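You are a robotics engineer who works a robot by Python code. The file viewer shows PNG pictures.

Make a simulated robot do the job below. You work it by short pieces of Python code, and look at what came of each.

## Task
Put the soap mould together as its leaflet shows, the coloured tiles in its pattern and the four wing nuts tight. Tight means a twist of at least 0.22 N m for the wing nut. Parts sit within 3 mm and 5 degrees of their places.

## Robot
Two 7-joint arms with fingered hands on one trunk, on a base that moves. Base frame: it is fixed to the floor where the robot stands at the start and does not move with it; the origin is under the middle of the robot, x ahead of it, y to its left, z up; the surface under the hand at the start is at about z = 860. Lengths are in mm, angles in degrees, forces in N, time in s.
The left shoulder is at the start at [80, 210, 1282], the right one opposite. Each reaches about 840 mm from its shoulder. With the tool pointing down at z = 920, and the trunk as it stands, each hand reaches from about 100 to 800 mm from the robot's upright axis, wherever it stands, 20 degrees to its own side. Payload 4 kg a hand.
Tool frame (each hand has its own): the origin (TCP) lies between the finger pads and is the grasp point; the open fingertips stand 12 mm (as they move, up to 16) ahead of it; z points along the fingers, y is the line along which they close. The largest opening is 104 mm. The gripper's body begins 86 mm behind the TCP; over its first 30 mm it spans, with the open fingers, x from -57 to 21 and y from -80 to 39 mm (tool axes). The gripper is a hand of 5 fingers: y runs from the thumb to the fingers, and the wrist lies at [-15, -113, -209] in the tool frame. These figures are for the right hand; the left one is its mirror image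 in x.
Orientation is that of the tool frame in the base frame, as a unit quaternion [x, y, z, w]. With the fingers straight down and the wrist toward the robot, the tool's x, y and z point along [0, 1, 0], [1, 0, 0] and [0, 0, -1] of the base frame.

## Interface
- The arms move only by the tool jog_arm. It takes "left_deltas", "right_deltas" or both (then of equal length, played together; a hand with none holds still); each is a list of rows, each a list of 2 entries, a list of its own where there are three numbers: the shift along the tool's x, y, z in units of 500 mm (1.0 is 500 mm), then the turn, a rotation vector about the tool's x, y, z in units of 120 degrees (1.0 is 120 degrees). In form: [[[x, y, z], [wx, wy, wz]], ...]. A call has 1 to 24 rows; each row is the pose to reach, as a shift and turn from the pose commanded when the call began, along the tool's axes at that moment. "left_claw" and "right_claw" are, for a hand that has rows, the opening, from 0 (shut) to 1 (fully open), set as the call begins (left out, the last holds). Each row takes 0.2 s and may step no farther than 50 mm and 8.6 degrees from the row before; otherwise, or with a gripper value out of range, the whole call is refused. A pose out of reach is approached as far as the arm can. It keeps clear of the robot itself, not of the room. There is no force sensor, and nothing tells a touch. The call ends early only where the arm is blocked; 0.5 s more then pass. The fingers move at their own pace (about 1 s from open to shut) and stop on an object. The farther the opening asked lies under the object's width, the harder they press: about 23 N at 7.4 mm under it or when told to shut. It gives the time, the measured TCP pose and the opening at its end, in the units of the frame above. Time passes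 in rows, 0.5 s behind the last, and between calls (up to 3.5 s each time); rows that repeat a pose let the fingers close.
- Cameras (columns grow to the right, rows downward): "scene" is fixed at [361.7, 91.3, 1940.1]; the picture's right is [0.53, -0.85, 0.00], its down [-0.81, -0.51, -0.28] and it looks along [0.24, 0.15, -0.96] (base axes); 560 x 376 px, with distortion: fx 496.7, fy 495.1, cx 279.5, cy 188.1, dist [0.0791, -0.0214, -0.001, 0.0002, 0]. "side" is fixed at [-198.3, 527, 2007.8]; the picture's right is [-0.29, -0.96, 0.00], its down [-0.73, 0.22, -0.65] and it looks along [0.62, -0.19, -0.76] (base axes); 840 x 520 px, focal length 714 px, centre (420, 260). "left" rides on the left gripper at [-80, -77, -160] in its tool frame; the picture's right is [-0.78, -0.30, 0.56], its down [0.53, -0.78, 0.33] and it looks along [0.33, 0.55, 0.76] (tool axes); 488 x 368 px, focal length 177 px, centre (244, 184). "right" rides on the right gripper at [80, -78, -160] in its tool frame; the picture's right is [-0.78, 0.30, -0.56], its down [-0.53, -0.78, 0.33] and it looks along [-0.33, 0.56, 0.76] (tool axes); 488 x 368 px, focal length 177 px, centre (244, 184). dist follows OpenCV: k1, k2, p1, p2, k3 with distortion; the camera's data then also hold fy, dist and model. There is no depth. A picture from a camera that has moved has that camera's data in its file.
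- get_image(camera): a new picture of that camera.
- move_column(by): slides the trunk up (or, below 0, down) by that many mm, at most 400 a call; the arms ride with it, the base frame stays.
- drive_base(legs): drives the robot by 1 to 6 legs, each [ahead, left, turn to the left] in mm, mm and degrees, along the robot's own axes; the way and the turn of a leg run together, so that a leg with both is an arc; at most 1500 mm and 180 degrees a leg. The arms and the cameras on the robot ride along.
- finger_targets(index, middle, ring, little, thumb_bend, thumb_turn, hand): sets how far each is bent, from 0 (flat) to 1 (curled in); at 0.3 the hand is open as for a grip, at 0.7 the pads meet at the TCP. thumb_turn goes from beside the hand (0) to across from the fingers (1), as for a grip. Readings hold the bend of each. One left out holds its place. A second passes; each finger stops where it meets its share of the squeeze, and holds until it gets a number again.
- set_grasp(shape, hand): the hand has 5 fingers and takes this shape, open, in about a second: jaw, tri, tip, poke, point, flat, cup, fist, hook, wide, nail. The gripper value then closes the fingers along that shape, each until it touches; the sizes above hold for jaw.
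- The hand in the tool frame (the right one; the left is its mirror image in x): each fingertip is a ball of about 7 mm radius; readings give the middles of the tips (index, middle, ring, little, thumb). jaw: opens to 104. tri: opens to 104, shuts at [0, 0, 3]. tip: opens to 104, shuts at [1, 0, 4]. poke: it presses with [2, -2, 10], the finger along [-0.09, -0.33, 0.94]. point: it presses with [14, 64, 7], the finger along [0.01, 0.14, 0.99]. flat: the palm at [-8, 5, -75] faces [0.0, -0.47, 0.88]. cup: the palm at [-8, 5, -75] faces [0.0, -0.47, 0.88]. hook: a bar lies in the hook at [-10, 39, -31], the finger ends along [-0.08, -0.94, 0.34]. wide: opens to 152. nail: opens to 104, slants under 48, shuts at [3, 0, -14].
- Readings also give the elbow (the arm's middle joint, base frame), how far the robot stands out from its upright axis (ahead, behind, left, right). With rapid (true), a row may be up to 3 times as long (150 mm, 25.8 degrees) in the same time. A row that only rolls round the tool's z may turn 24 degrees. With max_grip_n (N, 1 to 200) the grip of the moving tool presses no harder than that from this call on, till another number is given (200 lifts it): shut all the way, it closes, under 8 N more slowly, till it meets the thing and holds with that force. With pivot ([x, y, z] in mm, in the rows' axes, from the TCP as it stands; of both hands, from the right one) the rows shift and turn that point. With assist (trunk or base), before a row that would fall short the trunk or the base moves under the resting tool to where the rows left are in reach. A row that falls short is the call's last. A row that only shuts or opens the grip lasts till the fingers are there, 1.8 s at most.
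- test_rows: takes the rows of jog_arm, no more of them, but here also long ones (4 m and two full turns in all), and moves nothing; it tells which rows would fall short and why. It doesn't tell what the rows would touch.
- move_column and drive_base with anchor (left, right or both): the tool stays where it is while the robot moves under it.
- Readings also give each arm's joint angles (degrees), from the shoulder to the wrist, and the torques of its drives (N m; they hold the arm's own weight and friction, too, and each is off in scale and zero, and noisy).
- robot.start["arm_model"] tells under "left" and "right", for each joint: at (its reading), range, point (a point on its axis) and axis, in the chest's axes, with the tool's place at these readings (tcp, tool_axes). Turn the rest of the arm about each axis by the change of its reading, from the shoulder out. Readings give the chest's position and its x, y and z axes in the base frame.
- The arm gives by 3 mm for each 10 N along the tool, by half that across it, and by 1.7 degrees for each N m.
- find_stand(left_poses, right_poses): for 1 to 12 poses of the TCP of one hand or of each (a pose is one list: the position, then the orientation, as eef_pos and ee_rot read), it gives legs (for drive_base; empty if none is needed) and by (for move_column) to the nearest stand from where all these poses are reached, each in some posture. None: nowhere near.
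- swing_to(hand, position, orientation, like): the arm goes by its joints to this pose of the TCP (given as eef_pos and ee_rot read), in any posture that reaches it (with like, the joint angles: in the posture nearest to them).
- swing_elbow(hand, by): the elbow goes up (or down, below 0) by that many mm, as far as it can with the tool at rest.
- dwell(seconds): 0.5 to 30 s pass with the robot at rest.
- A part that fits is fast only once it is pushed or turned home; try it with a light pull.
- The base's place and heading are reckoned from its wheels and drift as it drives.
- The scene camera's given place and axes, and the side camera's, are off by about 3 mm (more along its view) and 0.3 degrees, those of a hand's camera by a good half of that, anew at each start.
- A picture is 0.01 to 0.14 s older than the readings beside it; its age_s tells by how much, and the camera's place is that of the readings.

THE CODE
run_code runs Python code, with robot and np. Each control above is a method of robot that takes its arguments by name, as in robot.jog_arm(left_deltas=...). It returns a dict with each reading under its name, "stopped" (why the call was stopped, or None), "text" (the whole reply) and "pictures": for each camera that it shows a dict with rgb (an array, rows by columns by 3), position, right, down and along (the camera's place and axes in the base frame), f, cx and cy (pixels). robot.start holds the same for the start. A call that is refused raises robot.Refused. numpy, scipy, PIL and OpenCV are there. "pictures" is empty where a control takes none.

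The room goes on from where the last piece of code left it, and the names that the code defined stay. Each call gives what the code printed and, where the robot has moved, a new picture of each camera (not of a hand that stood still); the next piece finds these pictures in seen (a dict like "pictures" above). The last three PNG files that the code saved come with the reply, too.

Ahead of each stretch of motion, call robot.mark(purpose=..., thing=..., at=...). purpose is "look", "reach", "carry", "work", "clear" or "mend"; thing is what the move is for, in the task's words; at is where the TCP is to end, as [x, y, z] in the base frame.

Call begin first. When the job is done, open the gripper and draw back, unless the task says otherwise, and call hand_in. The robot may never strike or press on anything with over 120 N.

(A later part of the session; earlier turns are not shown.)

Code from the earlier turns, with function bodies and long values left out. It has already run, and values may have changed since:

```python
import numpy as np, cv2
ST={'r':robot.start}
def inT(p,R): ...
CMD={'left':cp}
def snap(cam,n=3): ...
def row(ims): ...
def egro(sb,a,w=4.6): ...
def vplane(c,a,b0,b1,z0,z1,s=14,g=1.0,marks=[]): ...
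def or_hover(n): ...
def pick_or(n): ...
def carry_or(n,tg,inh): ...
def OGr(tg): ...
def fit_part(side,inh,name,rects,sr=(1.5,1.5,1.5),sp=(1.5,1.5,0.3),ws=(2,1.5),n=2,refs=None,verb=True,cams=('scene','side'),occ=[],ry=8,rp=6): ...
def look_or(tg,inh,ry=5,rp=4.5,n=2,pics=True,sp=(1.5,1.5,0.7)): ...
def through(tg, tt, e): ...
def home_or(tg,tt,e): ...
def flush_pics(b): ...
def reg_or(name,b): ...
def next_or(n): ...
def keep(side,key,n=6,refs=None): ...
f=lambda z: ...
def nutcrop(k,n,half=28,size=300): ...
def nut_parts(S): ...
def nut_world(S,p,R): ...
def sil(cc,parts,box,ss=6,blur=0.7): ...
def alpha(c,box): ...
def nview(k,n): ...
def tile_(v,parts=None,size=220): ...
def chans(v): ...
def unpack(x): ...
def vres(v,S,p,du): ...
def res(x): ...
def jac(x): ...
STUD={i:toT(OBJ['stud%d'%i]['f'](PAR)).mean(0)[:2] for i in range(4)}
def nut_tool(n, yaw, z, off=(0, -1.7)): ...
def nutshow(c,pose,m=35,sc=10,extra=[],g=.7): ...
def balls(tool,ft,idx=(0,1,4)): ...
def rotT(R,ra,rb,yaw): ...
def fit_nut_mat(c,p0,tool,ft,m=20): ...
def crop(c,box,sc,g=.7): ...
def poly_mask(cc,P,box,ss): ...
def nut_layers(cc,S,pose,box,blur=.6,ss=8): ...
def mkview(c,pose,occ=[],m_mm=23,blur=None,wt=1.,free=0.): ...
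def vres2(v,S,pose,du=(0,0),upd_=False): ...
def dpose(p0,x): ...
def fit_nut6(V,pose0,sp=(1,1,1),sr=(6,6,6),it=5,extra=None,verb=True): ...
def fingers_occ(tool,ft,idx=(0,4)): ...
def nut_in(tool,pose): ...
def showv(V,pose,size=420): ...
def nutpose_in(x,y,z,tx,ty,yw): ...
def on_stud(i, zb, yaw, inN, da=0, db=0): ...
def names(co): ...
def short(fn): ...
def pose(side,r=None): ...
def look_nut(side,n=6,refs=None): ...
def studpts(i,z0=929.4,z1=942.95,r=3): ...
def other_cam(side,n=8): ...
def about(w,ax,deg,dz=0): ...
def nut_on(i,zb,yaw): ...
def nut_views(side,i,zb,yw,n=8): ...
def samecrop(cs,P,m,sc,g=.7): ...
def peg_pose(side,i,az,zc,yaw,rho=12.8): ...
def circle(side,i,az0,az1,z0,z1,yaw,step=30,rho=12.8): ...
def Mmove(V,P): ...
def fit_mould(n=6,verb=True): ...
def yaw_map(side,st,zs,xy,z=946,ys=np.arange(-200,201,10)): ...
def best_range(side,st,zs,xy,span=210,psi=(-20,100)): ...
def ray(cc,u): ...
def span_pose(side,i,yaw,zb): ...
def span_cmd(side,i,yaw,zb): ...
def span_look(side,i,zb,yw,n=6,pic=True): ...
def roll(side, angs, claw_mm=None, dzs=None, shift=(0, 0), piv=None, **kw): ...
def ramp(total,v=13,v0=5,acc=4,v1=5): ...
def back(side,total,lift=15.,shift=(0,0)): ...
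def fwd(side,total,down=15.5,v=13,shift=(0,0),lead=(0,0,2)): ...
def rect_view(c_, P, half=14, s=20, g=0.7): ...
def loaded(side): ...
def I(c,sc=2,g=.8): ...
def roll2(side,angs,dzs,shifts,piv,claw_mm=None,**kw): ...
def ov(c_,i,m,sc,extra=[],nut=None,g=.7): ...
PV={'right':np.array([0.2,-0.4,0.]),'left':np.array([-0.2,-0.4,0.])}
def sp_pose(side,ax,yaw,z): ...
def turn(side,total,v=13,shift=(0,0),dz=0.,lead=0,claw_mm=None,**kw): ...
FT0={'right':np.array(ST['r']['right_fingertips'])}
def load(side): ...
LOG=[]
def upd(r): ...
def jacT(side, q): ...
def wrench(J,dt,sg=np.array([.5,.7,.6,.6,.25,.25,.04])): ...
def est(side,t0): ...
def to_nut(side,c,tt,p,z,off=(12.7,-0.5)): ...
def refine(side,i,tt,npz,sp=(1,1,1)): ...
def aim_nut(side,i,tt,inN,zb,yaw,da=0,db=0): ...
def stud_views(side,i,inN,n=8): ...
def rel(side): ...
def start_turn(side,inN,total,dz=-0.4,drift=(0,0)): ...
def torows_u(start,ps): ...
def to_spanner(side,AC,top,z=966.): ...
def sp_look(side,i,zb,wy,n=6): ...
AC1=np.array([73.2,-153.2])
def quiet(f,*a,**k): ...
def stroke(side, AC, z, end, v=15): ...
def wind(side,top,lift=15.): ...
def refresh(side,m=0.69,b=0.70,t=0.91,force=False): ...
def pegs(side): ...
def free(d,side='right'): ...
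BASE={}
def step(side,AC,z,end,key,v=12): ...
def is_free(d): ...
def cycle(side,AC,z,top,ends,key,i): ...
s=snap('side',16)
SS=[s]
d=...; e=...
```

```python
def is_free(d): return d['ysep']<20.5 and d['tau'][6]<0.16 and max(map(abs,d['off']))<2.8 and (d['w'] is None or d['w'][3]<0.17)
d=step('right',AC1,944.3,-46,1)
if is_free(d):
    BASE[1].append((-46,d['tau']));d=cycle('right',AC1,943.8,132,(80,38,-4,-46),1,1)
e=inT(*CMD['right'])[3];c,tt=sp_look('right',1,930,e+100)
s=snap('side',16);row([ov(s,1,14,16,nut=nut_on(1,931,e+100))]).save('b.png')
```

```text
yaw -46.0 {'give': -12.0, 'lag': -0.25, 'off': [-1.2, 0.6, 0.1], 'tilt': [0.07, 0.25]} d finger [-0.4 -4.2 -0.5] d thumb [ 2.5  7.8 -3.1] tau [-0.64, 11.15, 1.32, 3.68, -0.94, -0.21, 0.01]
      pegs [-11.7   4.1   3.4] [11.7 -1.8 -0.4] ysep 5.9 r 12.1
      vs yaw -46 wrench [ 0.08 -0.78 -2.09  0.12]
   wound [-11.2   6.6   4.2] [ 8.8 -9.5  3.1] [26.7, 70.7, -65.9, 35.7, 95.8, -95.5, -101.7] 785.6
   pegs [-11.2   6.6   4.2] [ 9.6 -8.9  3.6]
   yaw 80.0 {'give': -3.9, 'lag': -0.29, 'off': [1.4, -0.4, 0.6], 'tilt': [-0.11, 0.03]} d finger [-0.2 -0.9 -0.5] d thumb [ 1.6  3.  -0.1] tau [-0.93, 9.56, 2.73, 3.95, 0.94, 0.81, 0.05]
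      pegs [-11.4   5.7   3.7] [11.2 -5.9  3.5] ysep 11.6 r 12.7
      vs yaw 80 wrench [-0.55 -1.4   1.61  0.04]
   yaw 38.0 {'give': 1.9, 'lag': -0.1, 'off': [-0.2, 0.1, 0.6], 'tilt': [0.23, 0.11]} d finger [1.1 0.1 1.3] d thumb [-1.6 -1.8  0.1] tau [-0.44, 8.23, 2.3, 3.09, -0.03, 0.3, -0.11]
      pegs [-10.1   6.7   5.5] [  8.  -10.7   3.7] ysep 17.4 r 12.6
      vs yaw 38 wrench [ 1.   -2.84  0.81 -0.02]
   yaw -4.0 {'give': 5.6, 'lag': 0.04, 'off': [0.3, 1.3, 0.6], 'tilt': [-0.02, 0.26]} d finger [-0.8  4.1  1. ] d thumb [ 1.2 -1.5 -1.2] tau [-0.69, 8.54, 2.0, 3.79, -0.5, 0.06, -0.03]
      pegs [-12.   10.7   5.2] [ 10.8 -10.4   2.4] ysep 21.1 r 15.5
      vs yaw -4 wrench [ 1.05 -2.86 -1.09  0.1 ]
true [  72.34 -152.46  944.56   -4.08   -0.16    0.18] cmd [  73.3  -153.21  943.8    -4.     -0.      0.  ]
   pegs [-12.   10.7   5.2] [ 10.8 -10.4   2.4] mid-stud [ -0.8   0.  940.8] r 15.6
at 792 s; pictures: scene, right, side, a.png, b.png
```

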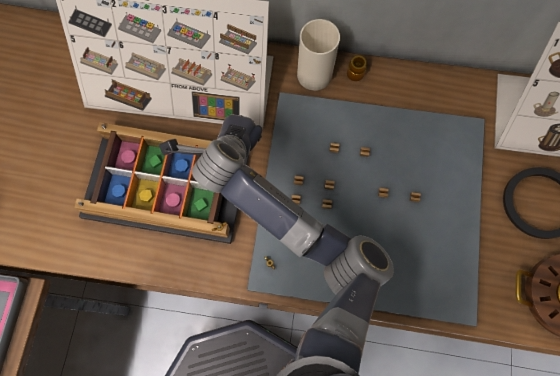

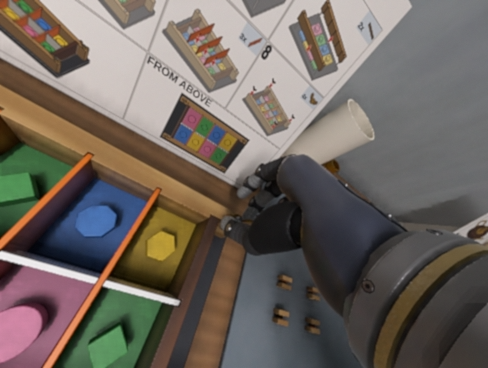

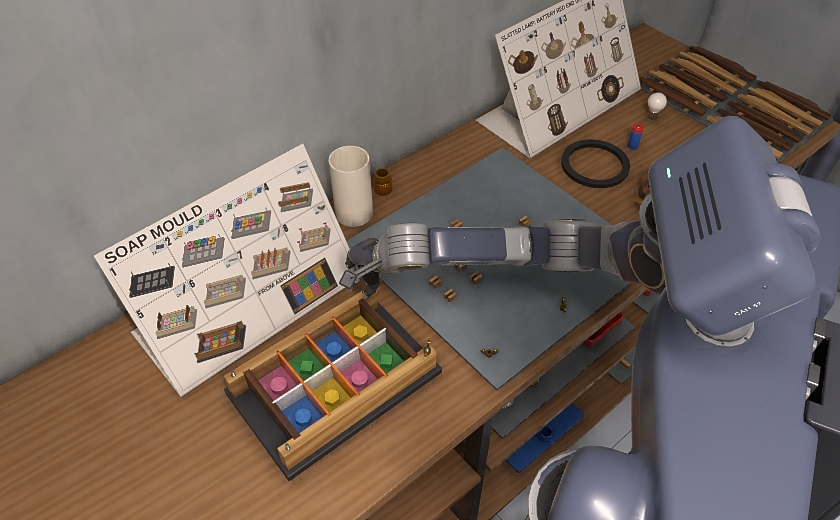

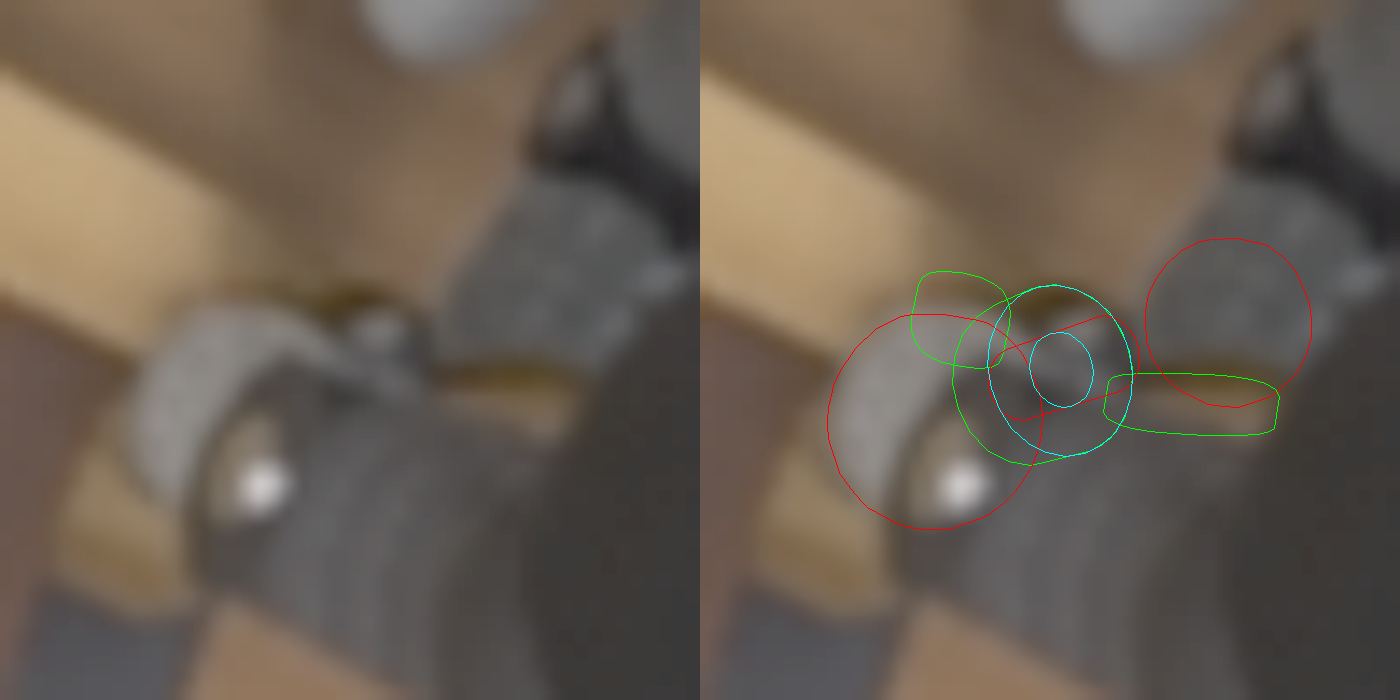

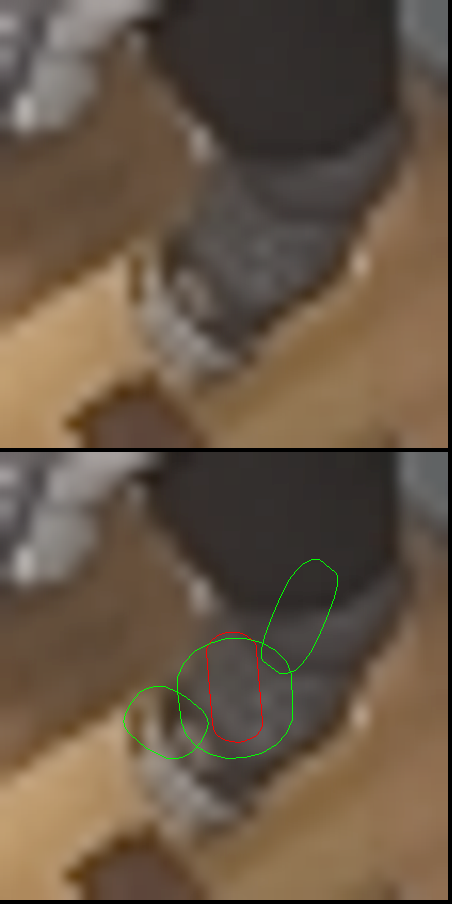

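```python
CC=[c]
for e in (-16,-28):
    d=step('right',AC1,943.8,e,1,v=7);CC.append(look_nut('right')[0])
    if d['w'][3]>0.33 or d['ysep']>25: break
c,tt=sp_look('right',1,930,-82)
row([nutshow(k,nut_on(1,930,-80),m=20,sc=8,extra=[studpts(1)],g=.6) for k in CC]).save('b.png')
```

```text
yaw -16.0 {'give': -0.6, 'lag': 0.2, 'off': [2.0, -0.6, 0.4], 'tilt': [0.05, -0.1]} d finger [1.7 1.9 1.1] d thumb [11.1  2.5 -4.2] tau [-1.8, 7.12, 0.8, 4.12, 0.49, -0.5, -0.07]
      pegs [-9.5  8.5  5.3] [20.7 -6.4 -0.6] ysep 14.9 r 16.8
      vs yaw -4 wrench [-0.39 -7.92 -0.66  0.19]
true [  75.31 -152.38  945.23  -15.7    -0.08   -0.02] cmd [  73.3  -153.23  943.8   -16.     -0.      0.  ]
   yaw -28.0 {'give': 4.2, 'lag': 0.2, 'off': [2.3, 3.9, 0.9], 'tilt': [0.5, 0.3]} d finger [-1.9  6.9  1.1] d thumb [ 3.9  2.7 -2.5] tau [1.6, 6.91, 0.62, 2.27, -0.29, -2.94, -0.4]
      pegs [-13.1  13.5   5.3] [13.5 -6.2  1.1] ysep 19.7 r 16.6
      vs yaw -46 wrench [-11.25  -4.19  -0.23   0.18]
true [  75.44 -148.04  945.17  -27.73    0.34    0.44] cmd [  73.29 -153.25  943.8   -28.     -0.      0.  ]
true [  75.43 -148.04  945.18  -27.73    0.34    0.44] cmd [  73.29 -153.25  943.8   -28.     -0.      0.  ]
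   pegs [-13.1  13.5   5.3] [13.5 -6.2  1.1] mid-stud [  5.6   3.5 942. ] r 16.7
at 793 s; pictures: scene, right, side, a.png, b.png
```

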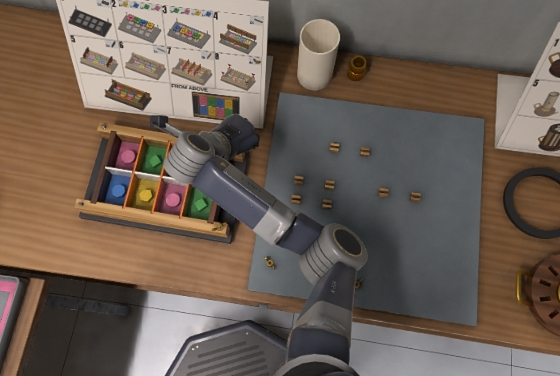

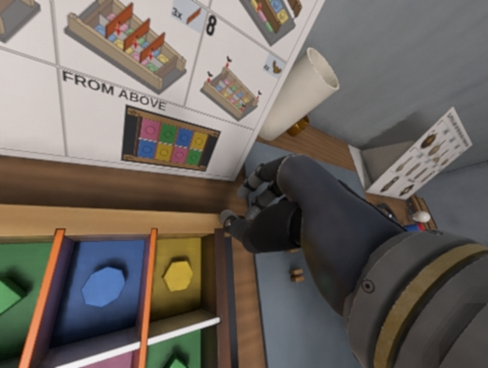

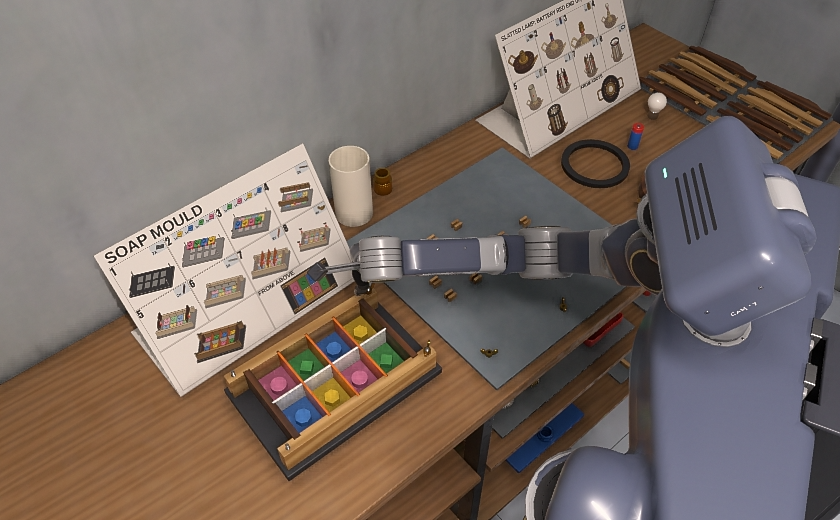

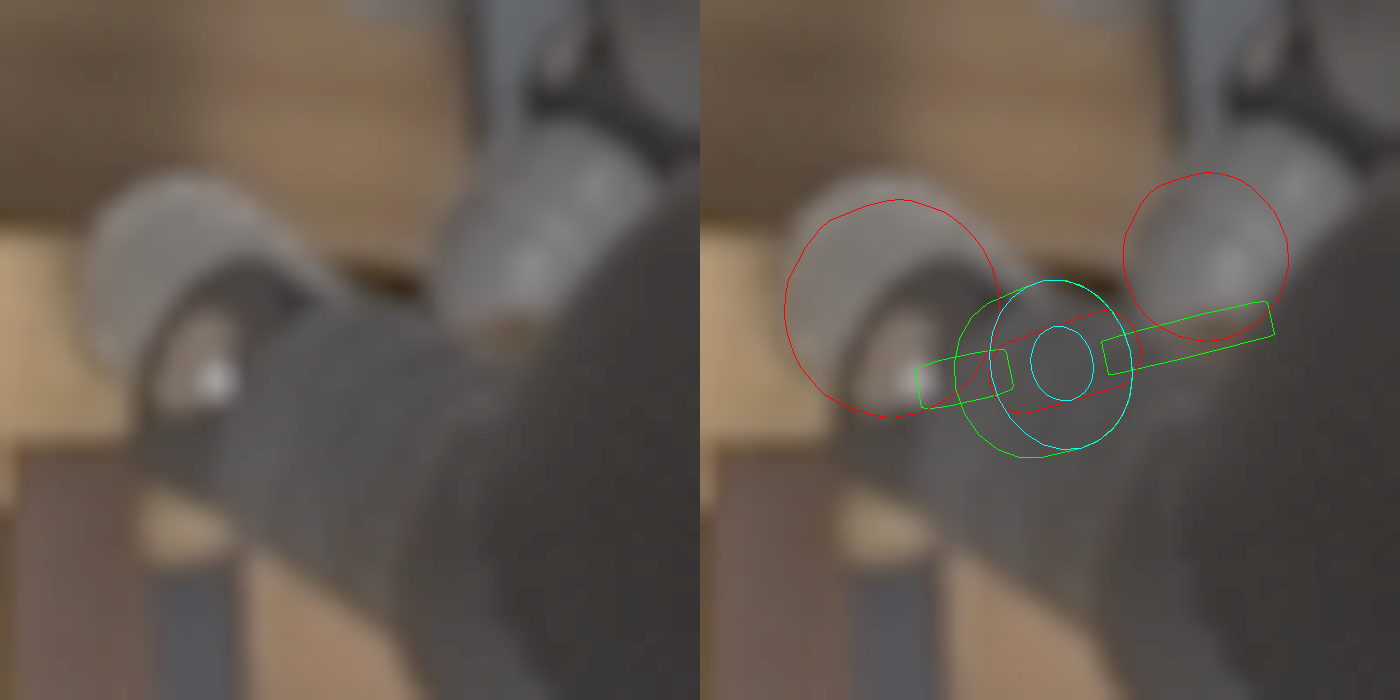

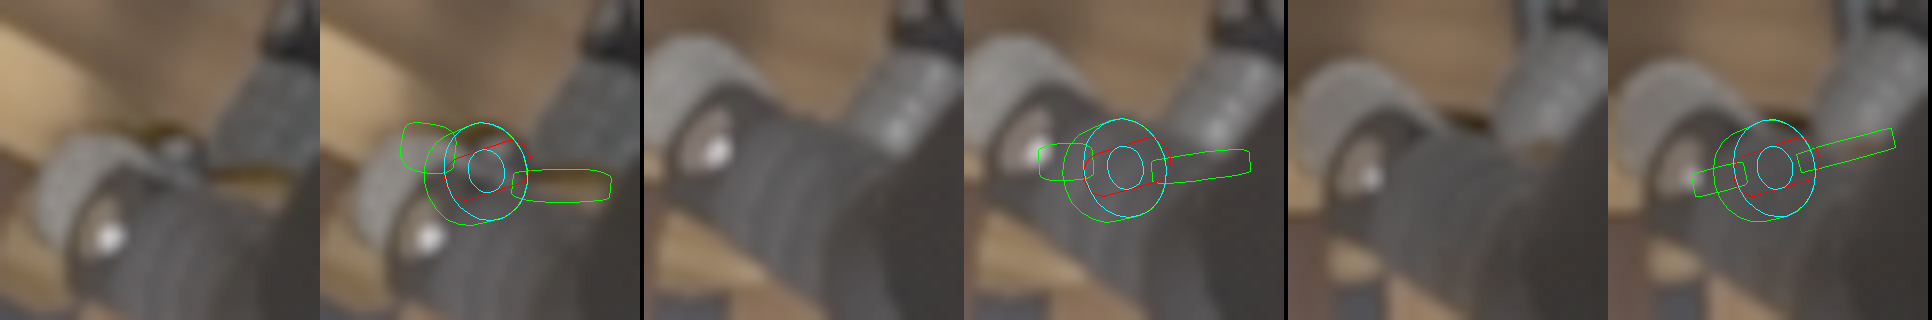

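```python
robot.mark(purpose="mend",thing="wing nut on the far right stud",at=[float(x) for x in sp_pose('right',AC1,42,961)[0]])
r=upd(robot.finger_targets(middle=0.63,hand='right'));load('right')
A=-np.r_[0,0,5,5+ramp(65,v=20,v0=10,acc=8,v1=8)];dz_=-np.r_[8,15,np.full(len(A)-2,17.)]
r=quiet(roll2,'right',A,dz_,np.zeros((len(A),2)),PV['right'])
r=upd(robot.finger_targets(middle=0.71,thumb_bend=0.72,thumb_turn=0.93,hand='right'));print(pegs('right'),r['right_bend']);FT0['right']=np.array(r['right_fingertips'])
s,sc_=fit_mould(16)[::-1];print(STUD[1])
c,tt=sp_look('right',1,930,-84)
row([ov(s,1,14,16,nut=nut_on(1,931,y)) for y in (-84,-95)]).save('b.png')
```

```text
yaw -28.0 {'give': 6.8, 'lag': 0.13, 'off': [2.5, 2.0, 0.6], 'tilt': [0.29, 0.22]} d finger [-3.6  9.8  0.4] d thumb [ 6.5  3.  -3.5] tau [1.07, 8.09, 1.16, 2.86, -0.6, -1.87, -0.33]
(array([-9.4,  5. ,  1.9]), array([ 8.7, -4.7,  3.2])) [0.5, 0.71, 0.95, 0.96, 0.74, 0.97]
mould [-3.38 -2.37 -1.36] change [-0.03  0.02 -0.01]
[  73.13 -153.08]
true [  72.15 -152.34  962.22   41.89    0.35    0.08] cmd [  73.27 -153.13  960.8    42.     -0.      0.  ]
   pegs [-9.4  5.   1.9] [ 8.7 -4.7  3.2] mid-stud [ -0.6   0.6 959.7] r 10.3
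at 797 s; pictures: scene, right, side, a.png, b.png
```

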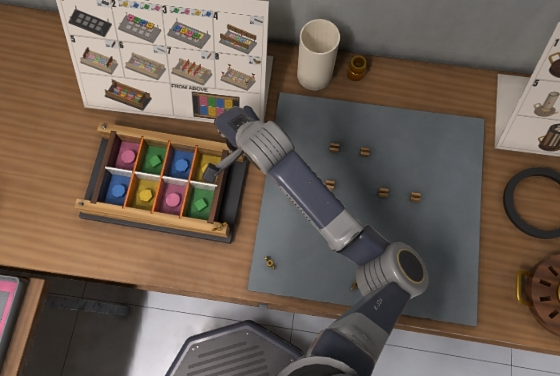

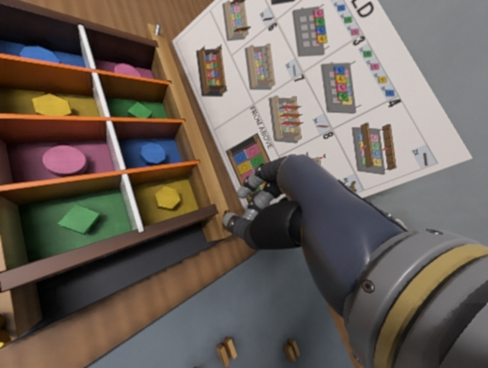

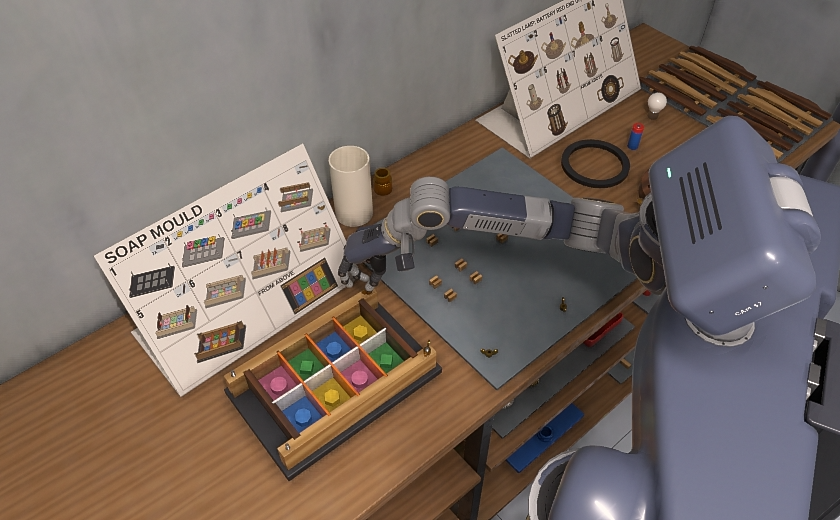

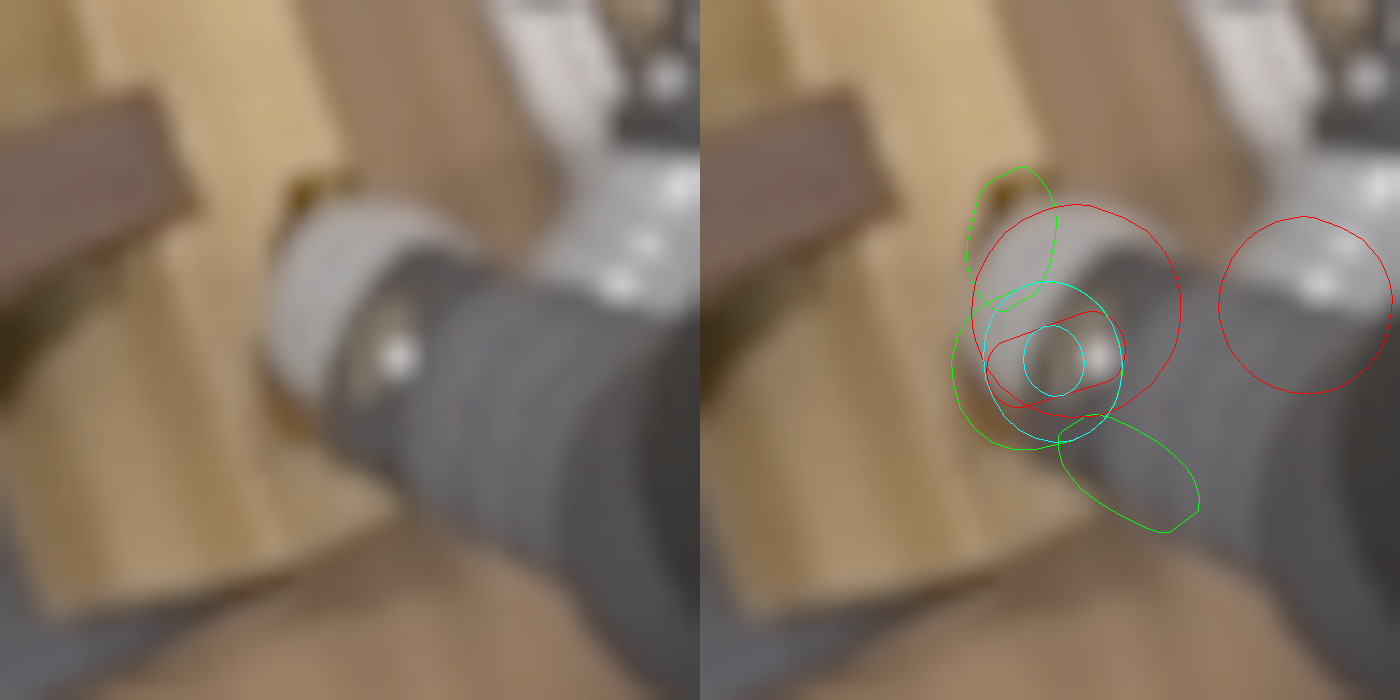

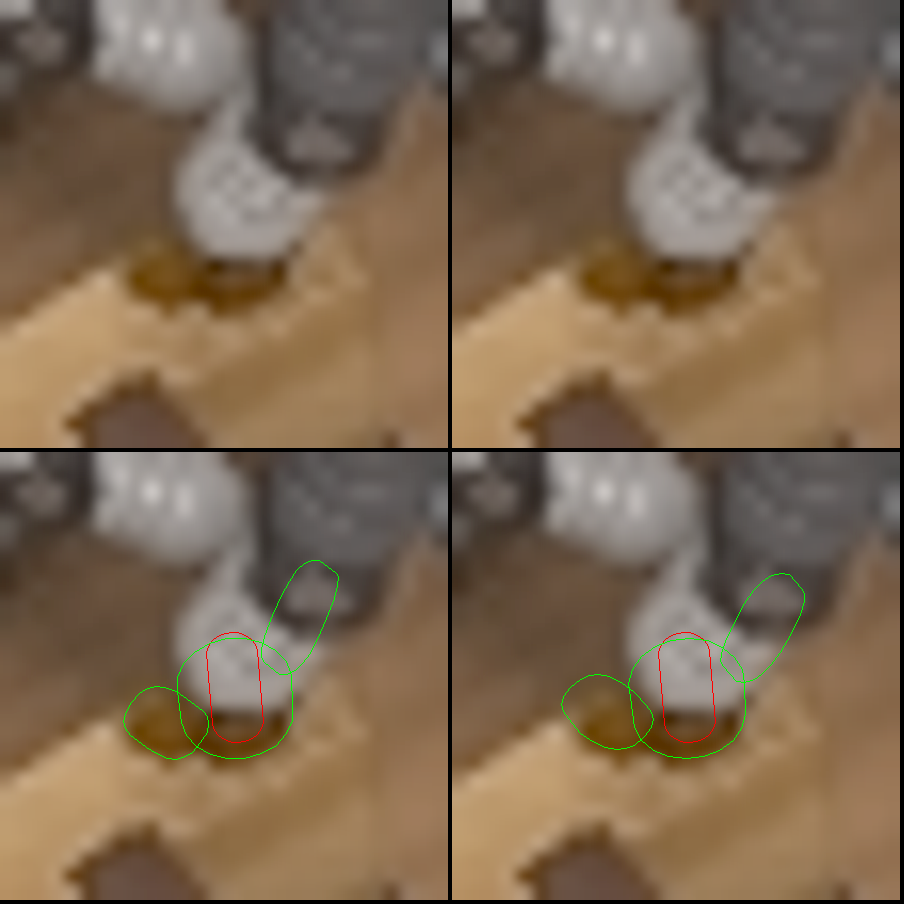

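```python
PV['right']=np.array([-0.4,0.1,0.]);AC1=np.array([73.6,-153.4])
robot.mark(purpose="work",thing="wing nut on the far right stud",at=[float(x) for x in sp_pose('right',AC1,-35,942.8)[0]])
def tstep(side,AC,z,e,key,v=8):
    d=stroke(side,AC,z,e,v=v);m,t=pegs(side);r=ST['r'];tau=np.array(r[side+'_joint torques'])
    Y=np.array([b[0] for b in BASE[key]],float);Tq=np.array([b[1] for b in BASE[key]]);w_=np.exp(-0.5*((Y-e)/30)**2)+1e-6
    A_=np.c_[np.ones(len(Y)),(Y-e)/50];co=np.linalg.solve(A_.T@(A_*w_[:,None])+np.diag([0,.05]),A_.T@(Tq*w_[:,None]));t0=co[0]
    x=wrench(jacT(side,r[side+'_joint angles']),tau-t0)[0];rr_=np.linalg.norm((m-t)[:2])/2
    print('      pegs',m,t,'ysep',round(m[1]-t[1],1),'r',round(rr_,1),'wrench',x);d.update(w=x,r=rr_,m=m,t=t);return d
CC=[]
for e in (0,-11,-21):
    d=tstep('right',AC1,942.8,e,1);CC.append(look_nut('right')[0])
    if d['w'][3]>0.36 or d['r']>15 or max(map(abs,d['off']))>2.8: break
c,tt=sp_look('right',1,930,-90)
row([nutshow(k,nut_on(1,930,-85),m=20,sc=8,extra=[studpts(1)],g=.6) for k in CC]).save('b.png')
```

```text
yaw 0.0 {'give': 6.9, 'lag': 0.17, 'off': [-0.9, 1.4, 0.4], 'tilt': [0.19, 0.13]} d finger [-1.8  2.7  0.4] d thumb [-0.4 -4.2 -1.5] tau [-1.01, 7.28, 0.98, 3.25, -0.08, -0.08, -0.1]
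      pegs [-11.2   7.7   2.3] [ 8.3 -8.9  1.7] ysep 16.6 r 12.8 wrench [ 0.78 -2.52  2.25  0.01]
true [  72.9  -151.16  943.92    0.04    0.17    0.27] cmd [  73.5 -153.   942.8    0.    -0.     0. ]
   yaw -11.0 {'give': 6.6, 'lag': 0.41, 'off': [-1.0, -0.6, 0.4], 'tilt': [-0.15, 0.05]} d finger [-1.3  3.4  2.5] d thumb [ 2.4 -3.2 -1.3] tau [-0.24, 8.16, 1.44, 3.63, -0.75, 0.4, 0.09]
      pegs [-10.7   8.4   4.4] [11.1 -7.9  1.9] ysep 16.3 r 13.6 wrench [1.7  0.39 1.83 0.16]
true [  72.11 -152.73  944.12  -10.6    -0.24   -0.  ] cmd [  73.58 -152.99  942.8   -11.     -0.      0.  ]
   yaw -21.0 {'give': -3.7, 'lag': 0.25, 'off': [2.6, -1.0, -1.3], 'tilt': [-0.06, -0.15]} d finger [-1.8 -0.3  0.5] d thumb [12.1  3.4 -5.1] tau [-2.33, 8.24, 1.08, 4.54, 0.11, -0.26, -0.05]
      pegs [-11.2   4.7   2.4] [20.8 -1.3 -1.9] ysep 6.0 r 16.3 wrench [ 0.02 -6.01 -1.24  0.11]
true [  75.28 -153.05  943.06  -20.78   -0.14   -0.17] cmd [  73.65 -152.99  942.8   -21.     -0.      0.  ]
true [  75.28 -153.05  943.07  -20.78   -0.13   -0.17] cmd [  73.65 -152.99  942.8   -21.     -0.      0.  ]
   pegs [-11.2   4.7   2.4] [20.8 -1.3 -1.9] mid-stud [  5.4   3.9 942.8] r 16.4
at 801 s; pictures: scene, right, side, a.png, b.png
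```

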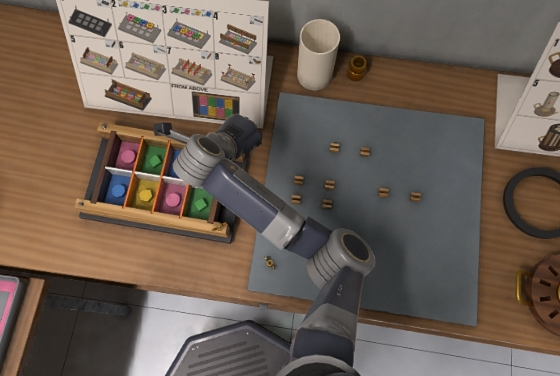

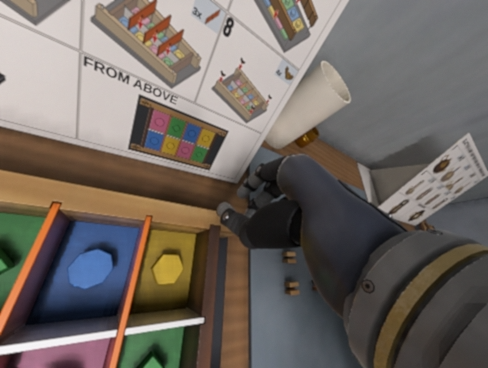

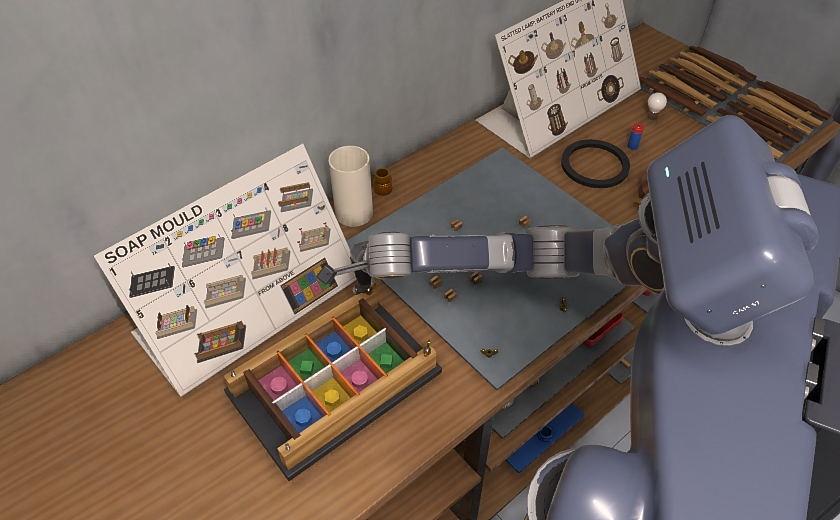

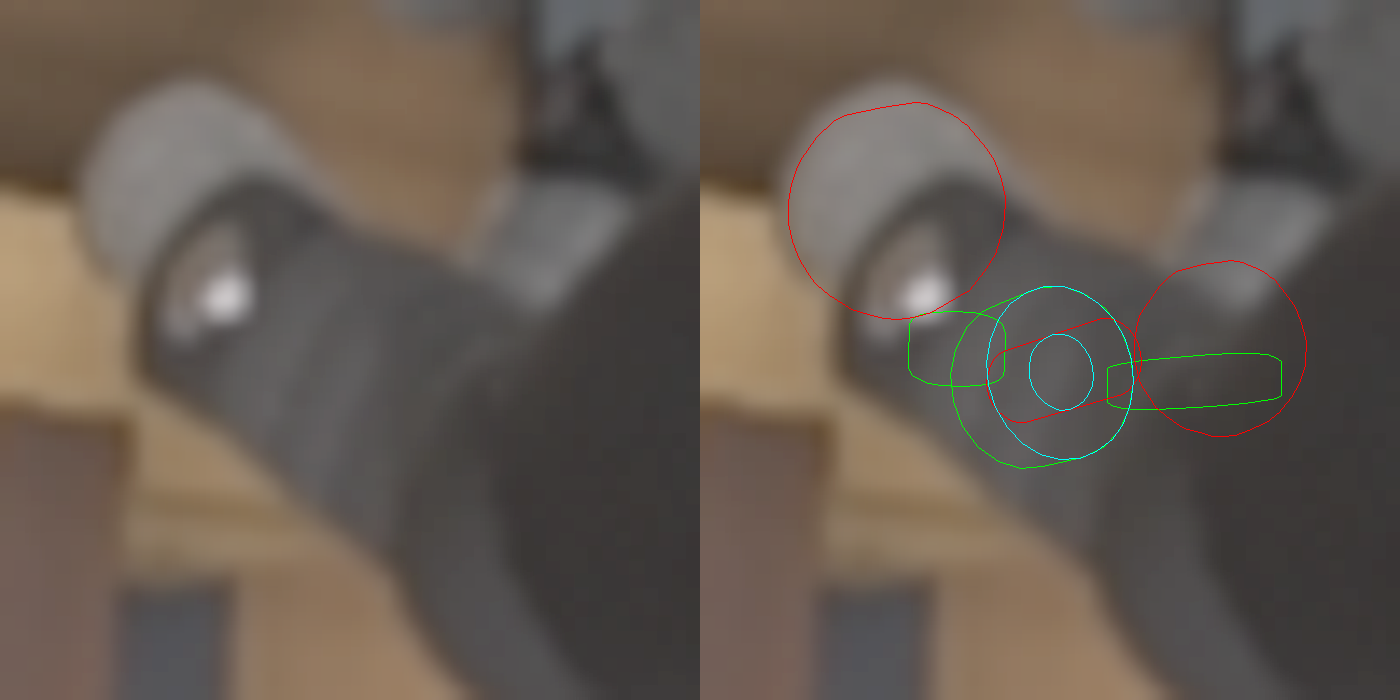

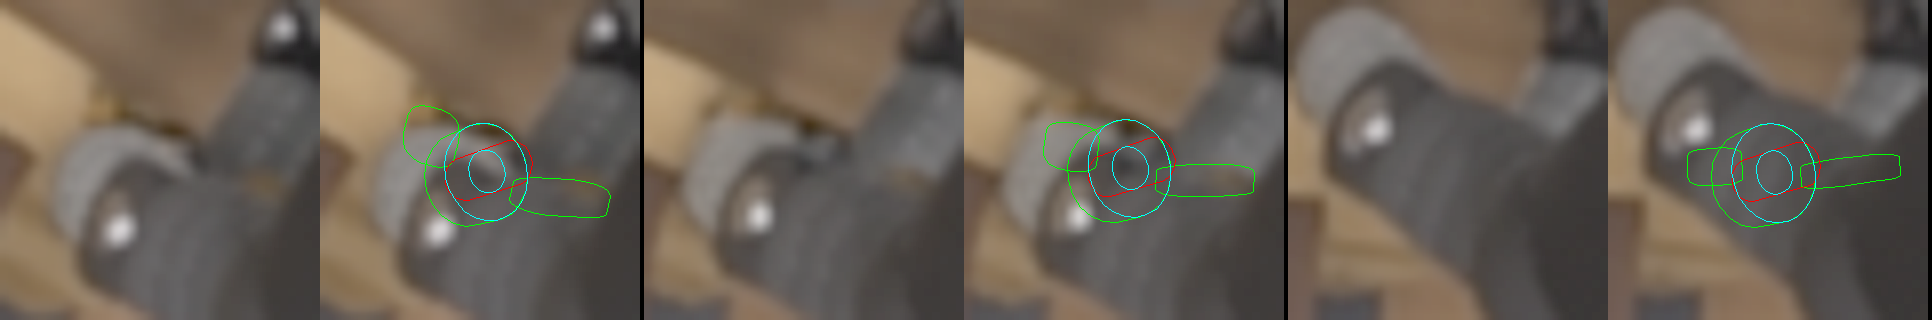

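```python
for L in LOG[-7:]: print(L['time'],L['right_bend'],L['right_fingertips'][1],L['right_fingertips'][4])
robot.mark(purpose="mend",thing="wing nut on the far right stud",at=[float(x) for x in sp_pose('right',AC1,36,960)[0]])
A=-np.r_[0,0,5,5+ramp(52,v=20,v0=10,acc=8,v1=8)];dz_=-np.r_[8,15,np.full(len(A)-2,17.)]
r=quiet(roll2,'right',A,dz_,np.zeros((len(A),2)),PV['right'],max_grip_n=2);print(pegs('right'),r['right_bend'])
r=upd(robot.finger_targets(middle=0.705,thumb_bend=0.71,thumb_turn=0.92,hand='right'));print(pegs('right'),r['right_bend']);FT0['right']=np.array(r['right_fingertips'])
s,sc_=fit_mould(16)[::-1];print(STUD[1])
c,tt=sp_look('right',1,930,-86)
row([ov(s,1,14,16,nut=nut_on(1,930.5,y)) for y in (-82,-92)]).save('b.png')
```

```text
793.3 [0.5, 0.65, 0.95, 0.96, 0.76, 0.95] [-13.1, 13.5, 5.3] [13.5, -6.2, 1.1]
794.2 [0.5, 0.62, 0.95, 0.96, 0.62, 0.93] [-14.8, 16.4, 4.6] [16.1, -5.9, 0.1]
796.2 [0.5, 0.63, 0.95, 0.96, 0.77, 0.96] [-11.2, 15.5, 4.1] [12.1, -4.5, 0.4]
797.1 [0.5, 0.71, 0.95, 0.96, 0.74, 0.97] [-9.4, 5.0, 1.9] [8.7, -4.7, 3.2]
799.3 [0.5, 0.7, 0.95, 0.96, 0.64, 0.98] [-11.2, 7.7, 2.3] [8.3, -8.9, 1.7]
800.2 [0.5, 0.69, 0.95, 0.96, 0.66, 0.96] [-10.7, 8.4, 4.4] [11.1, -7.9, 1.9]
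801.1 [0.5, 0.71, 0.95, 0.96, 0.77, 0.9] [-11.2, 4.7, 2.4] [20.8, -1.3, -1.9]
(array([-10.2,   5.6,   2.4]), array([18.4,  0.2, -2.1])) [0.5, 0.71, 0.95, 0.96, 0.77, 0.92]
(array([-10.2,   5.6,   2.4]), array([13.2, -6.9,  2.6])) [0.5, 0.71, 0.95, 0.96, 0.72, 0.95]
mould [-3.38 -2.37 -1.37] change [ 0.  0. -0.]
[  73.13 -153.07]
true [  72.41 -152.84  961.05   35.77    0.01    0.31] cmd [  73.28 -153.14  959.8    36.     -0.      0.  ]
   pegs [-10.2   5.6   2.4] [13.2 -6.9  2.6] mid-stud [ -2.1   1.1 958.6] r 13.3
at 804 s; pictures: scene, right, side, a.png, b.png
```

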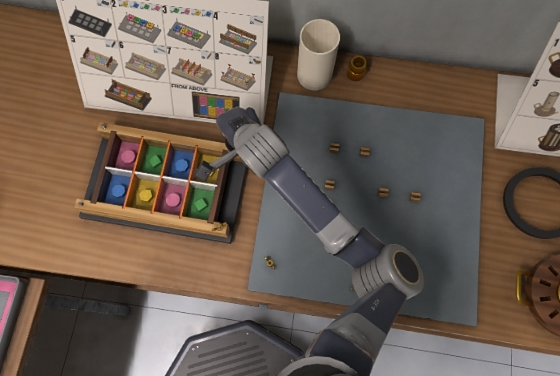

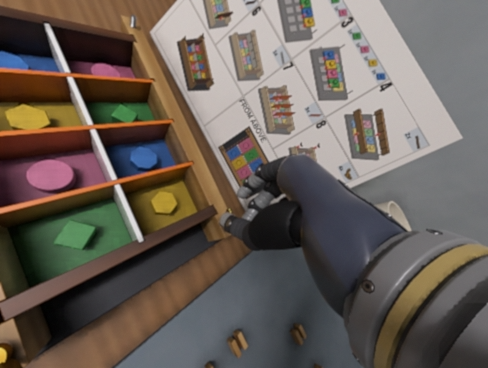

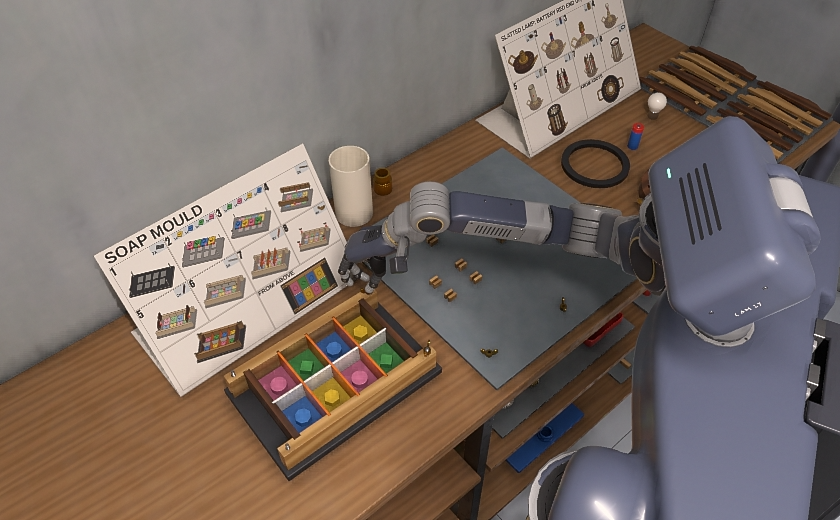

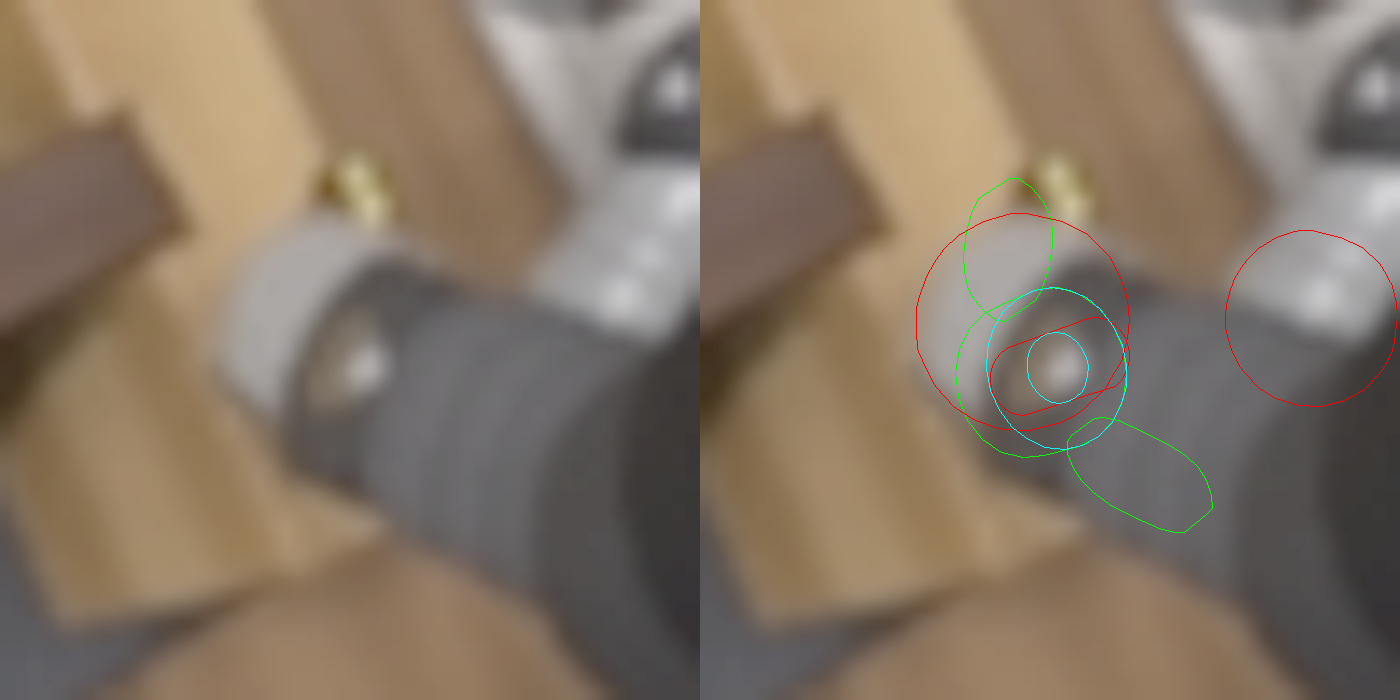

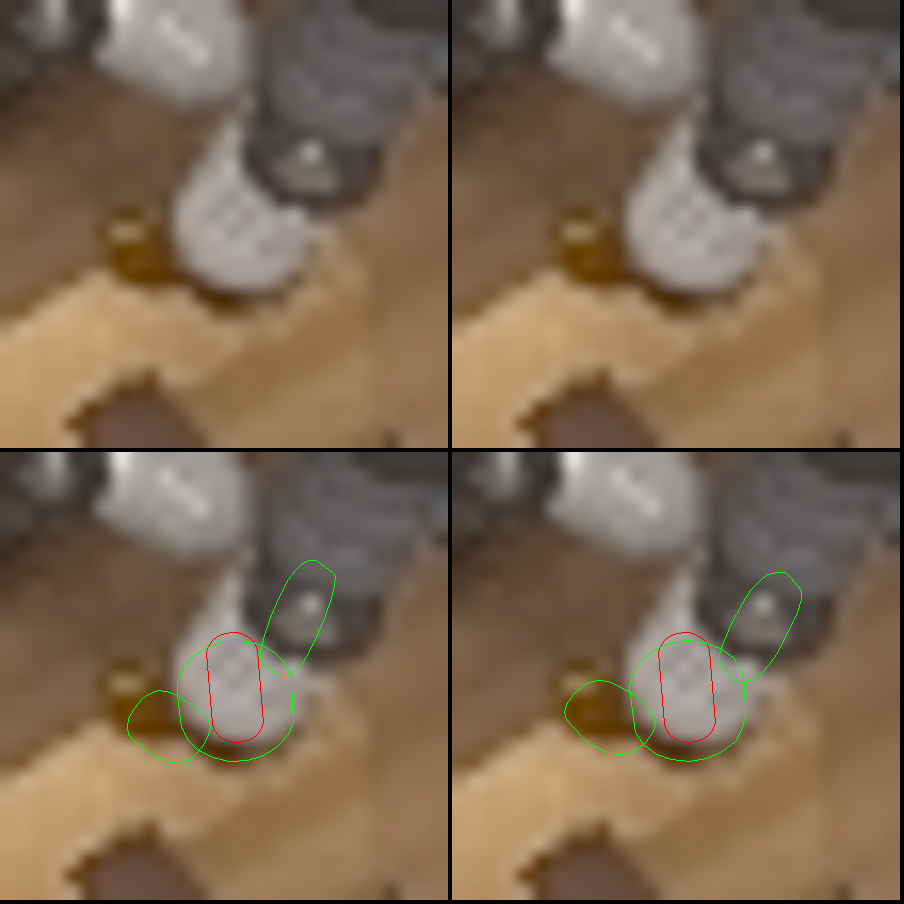

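```python
r=upd(robot.finger_targets(thumb_turn=0.945,hand='right'));m,t=pegs('right');print(m,t,r['right_bend']);FT0['right']=np.array(r['right_fingertips'])
for lo in (-60,-70,-80):
    ws=[sp_pose('right',AC1,y,941.1) for y in (20,-10,-30,-45,lo)]
    rr=robot.test_rows(right_deltas=torows_u(CMD['right'],ws));print(lo,rr['text'][:300].split('\nright fingertips')[0])
row([ov(s,1,14,16,nut=nut_on(1,930.5,y)) for y in (-104,-112)]).save('b.png')
c,tt=sp_look('right',1,930,-106)
```

```text
[-10.2   5.6   2.4] [ 8.5 -6.8  3.4] [0.5, 0.71, 0.95, 0.96, 0.72, 0.97]
-60 every row is in reach
-70 every row is in reach
-80 every row is in reach
true [  72.45 -152.84  961.16   35.78    0.03    0.29] cmd [  73.28 -153.14  959.8    36.     -0.      0.  ]
   pegs [-10.2   5.6   2.4] [ 8.5 -6.8  3.4] mid-stud [ -0.7  -0.8 958.3] r 11.2
at 805 s; pictures: scene, side, b.png, a.png
```

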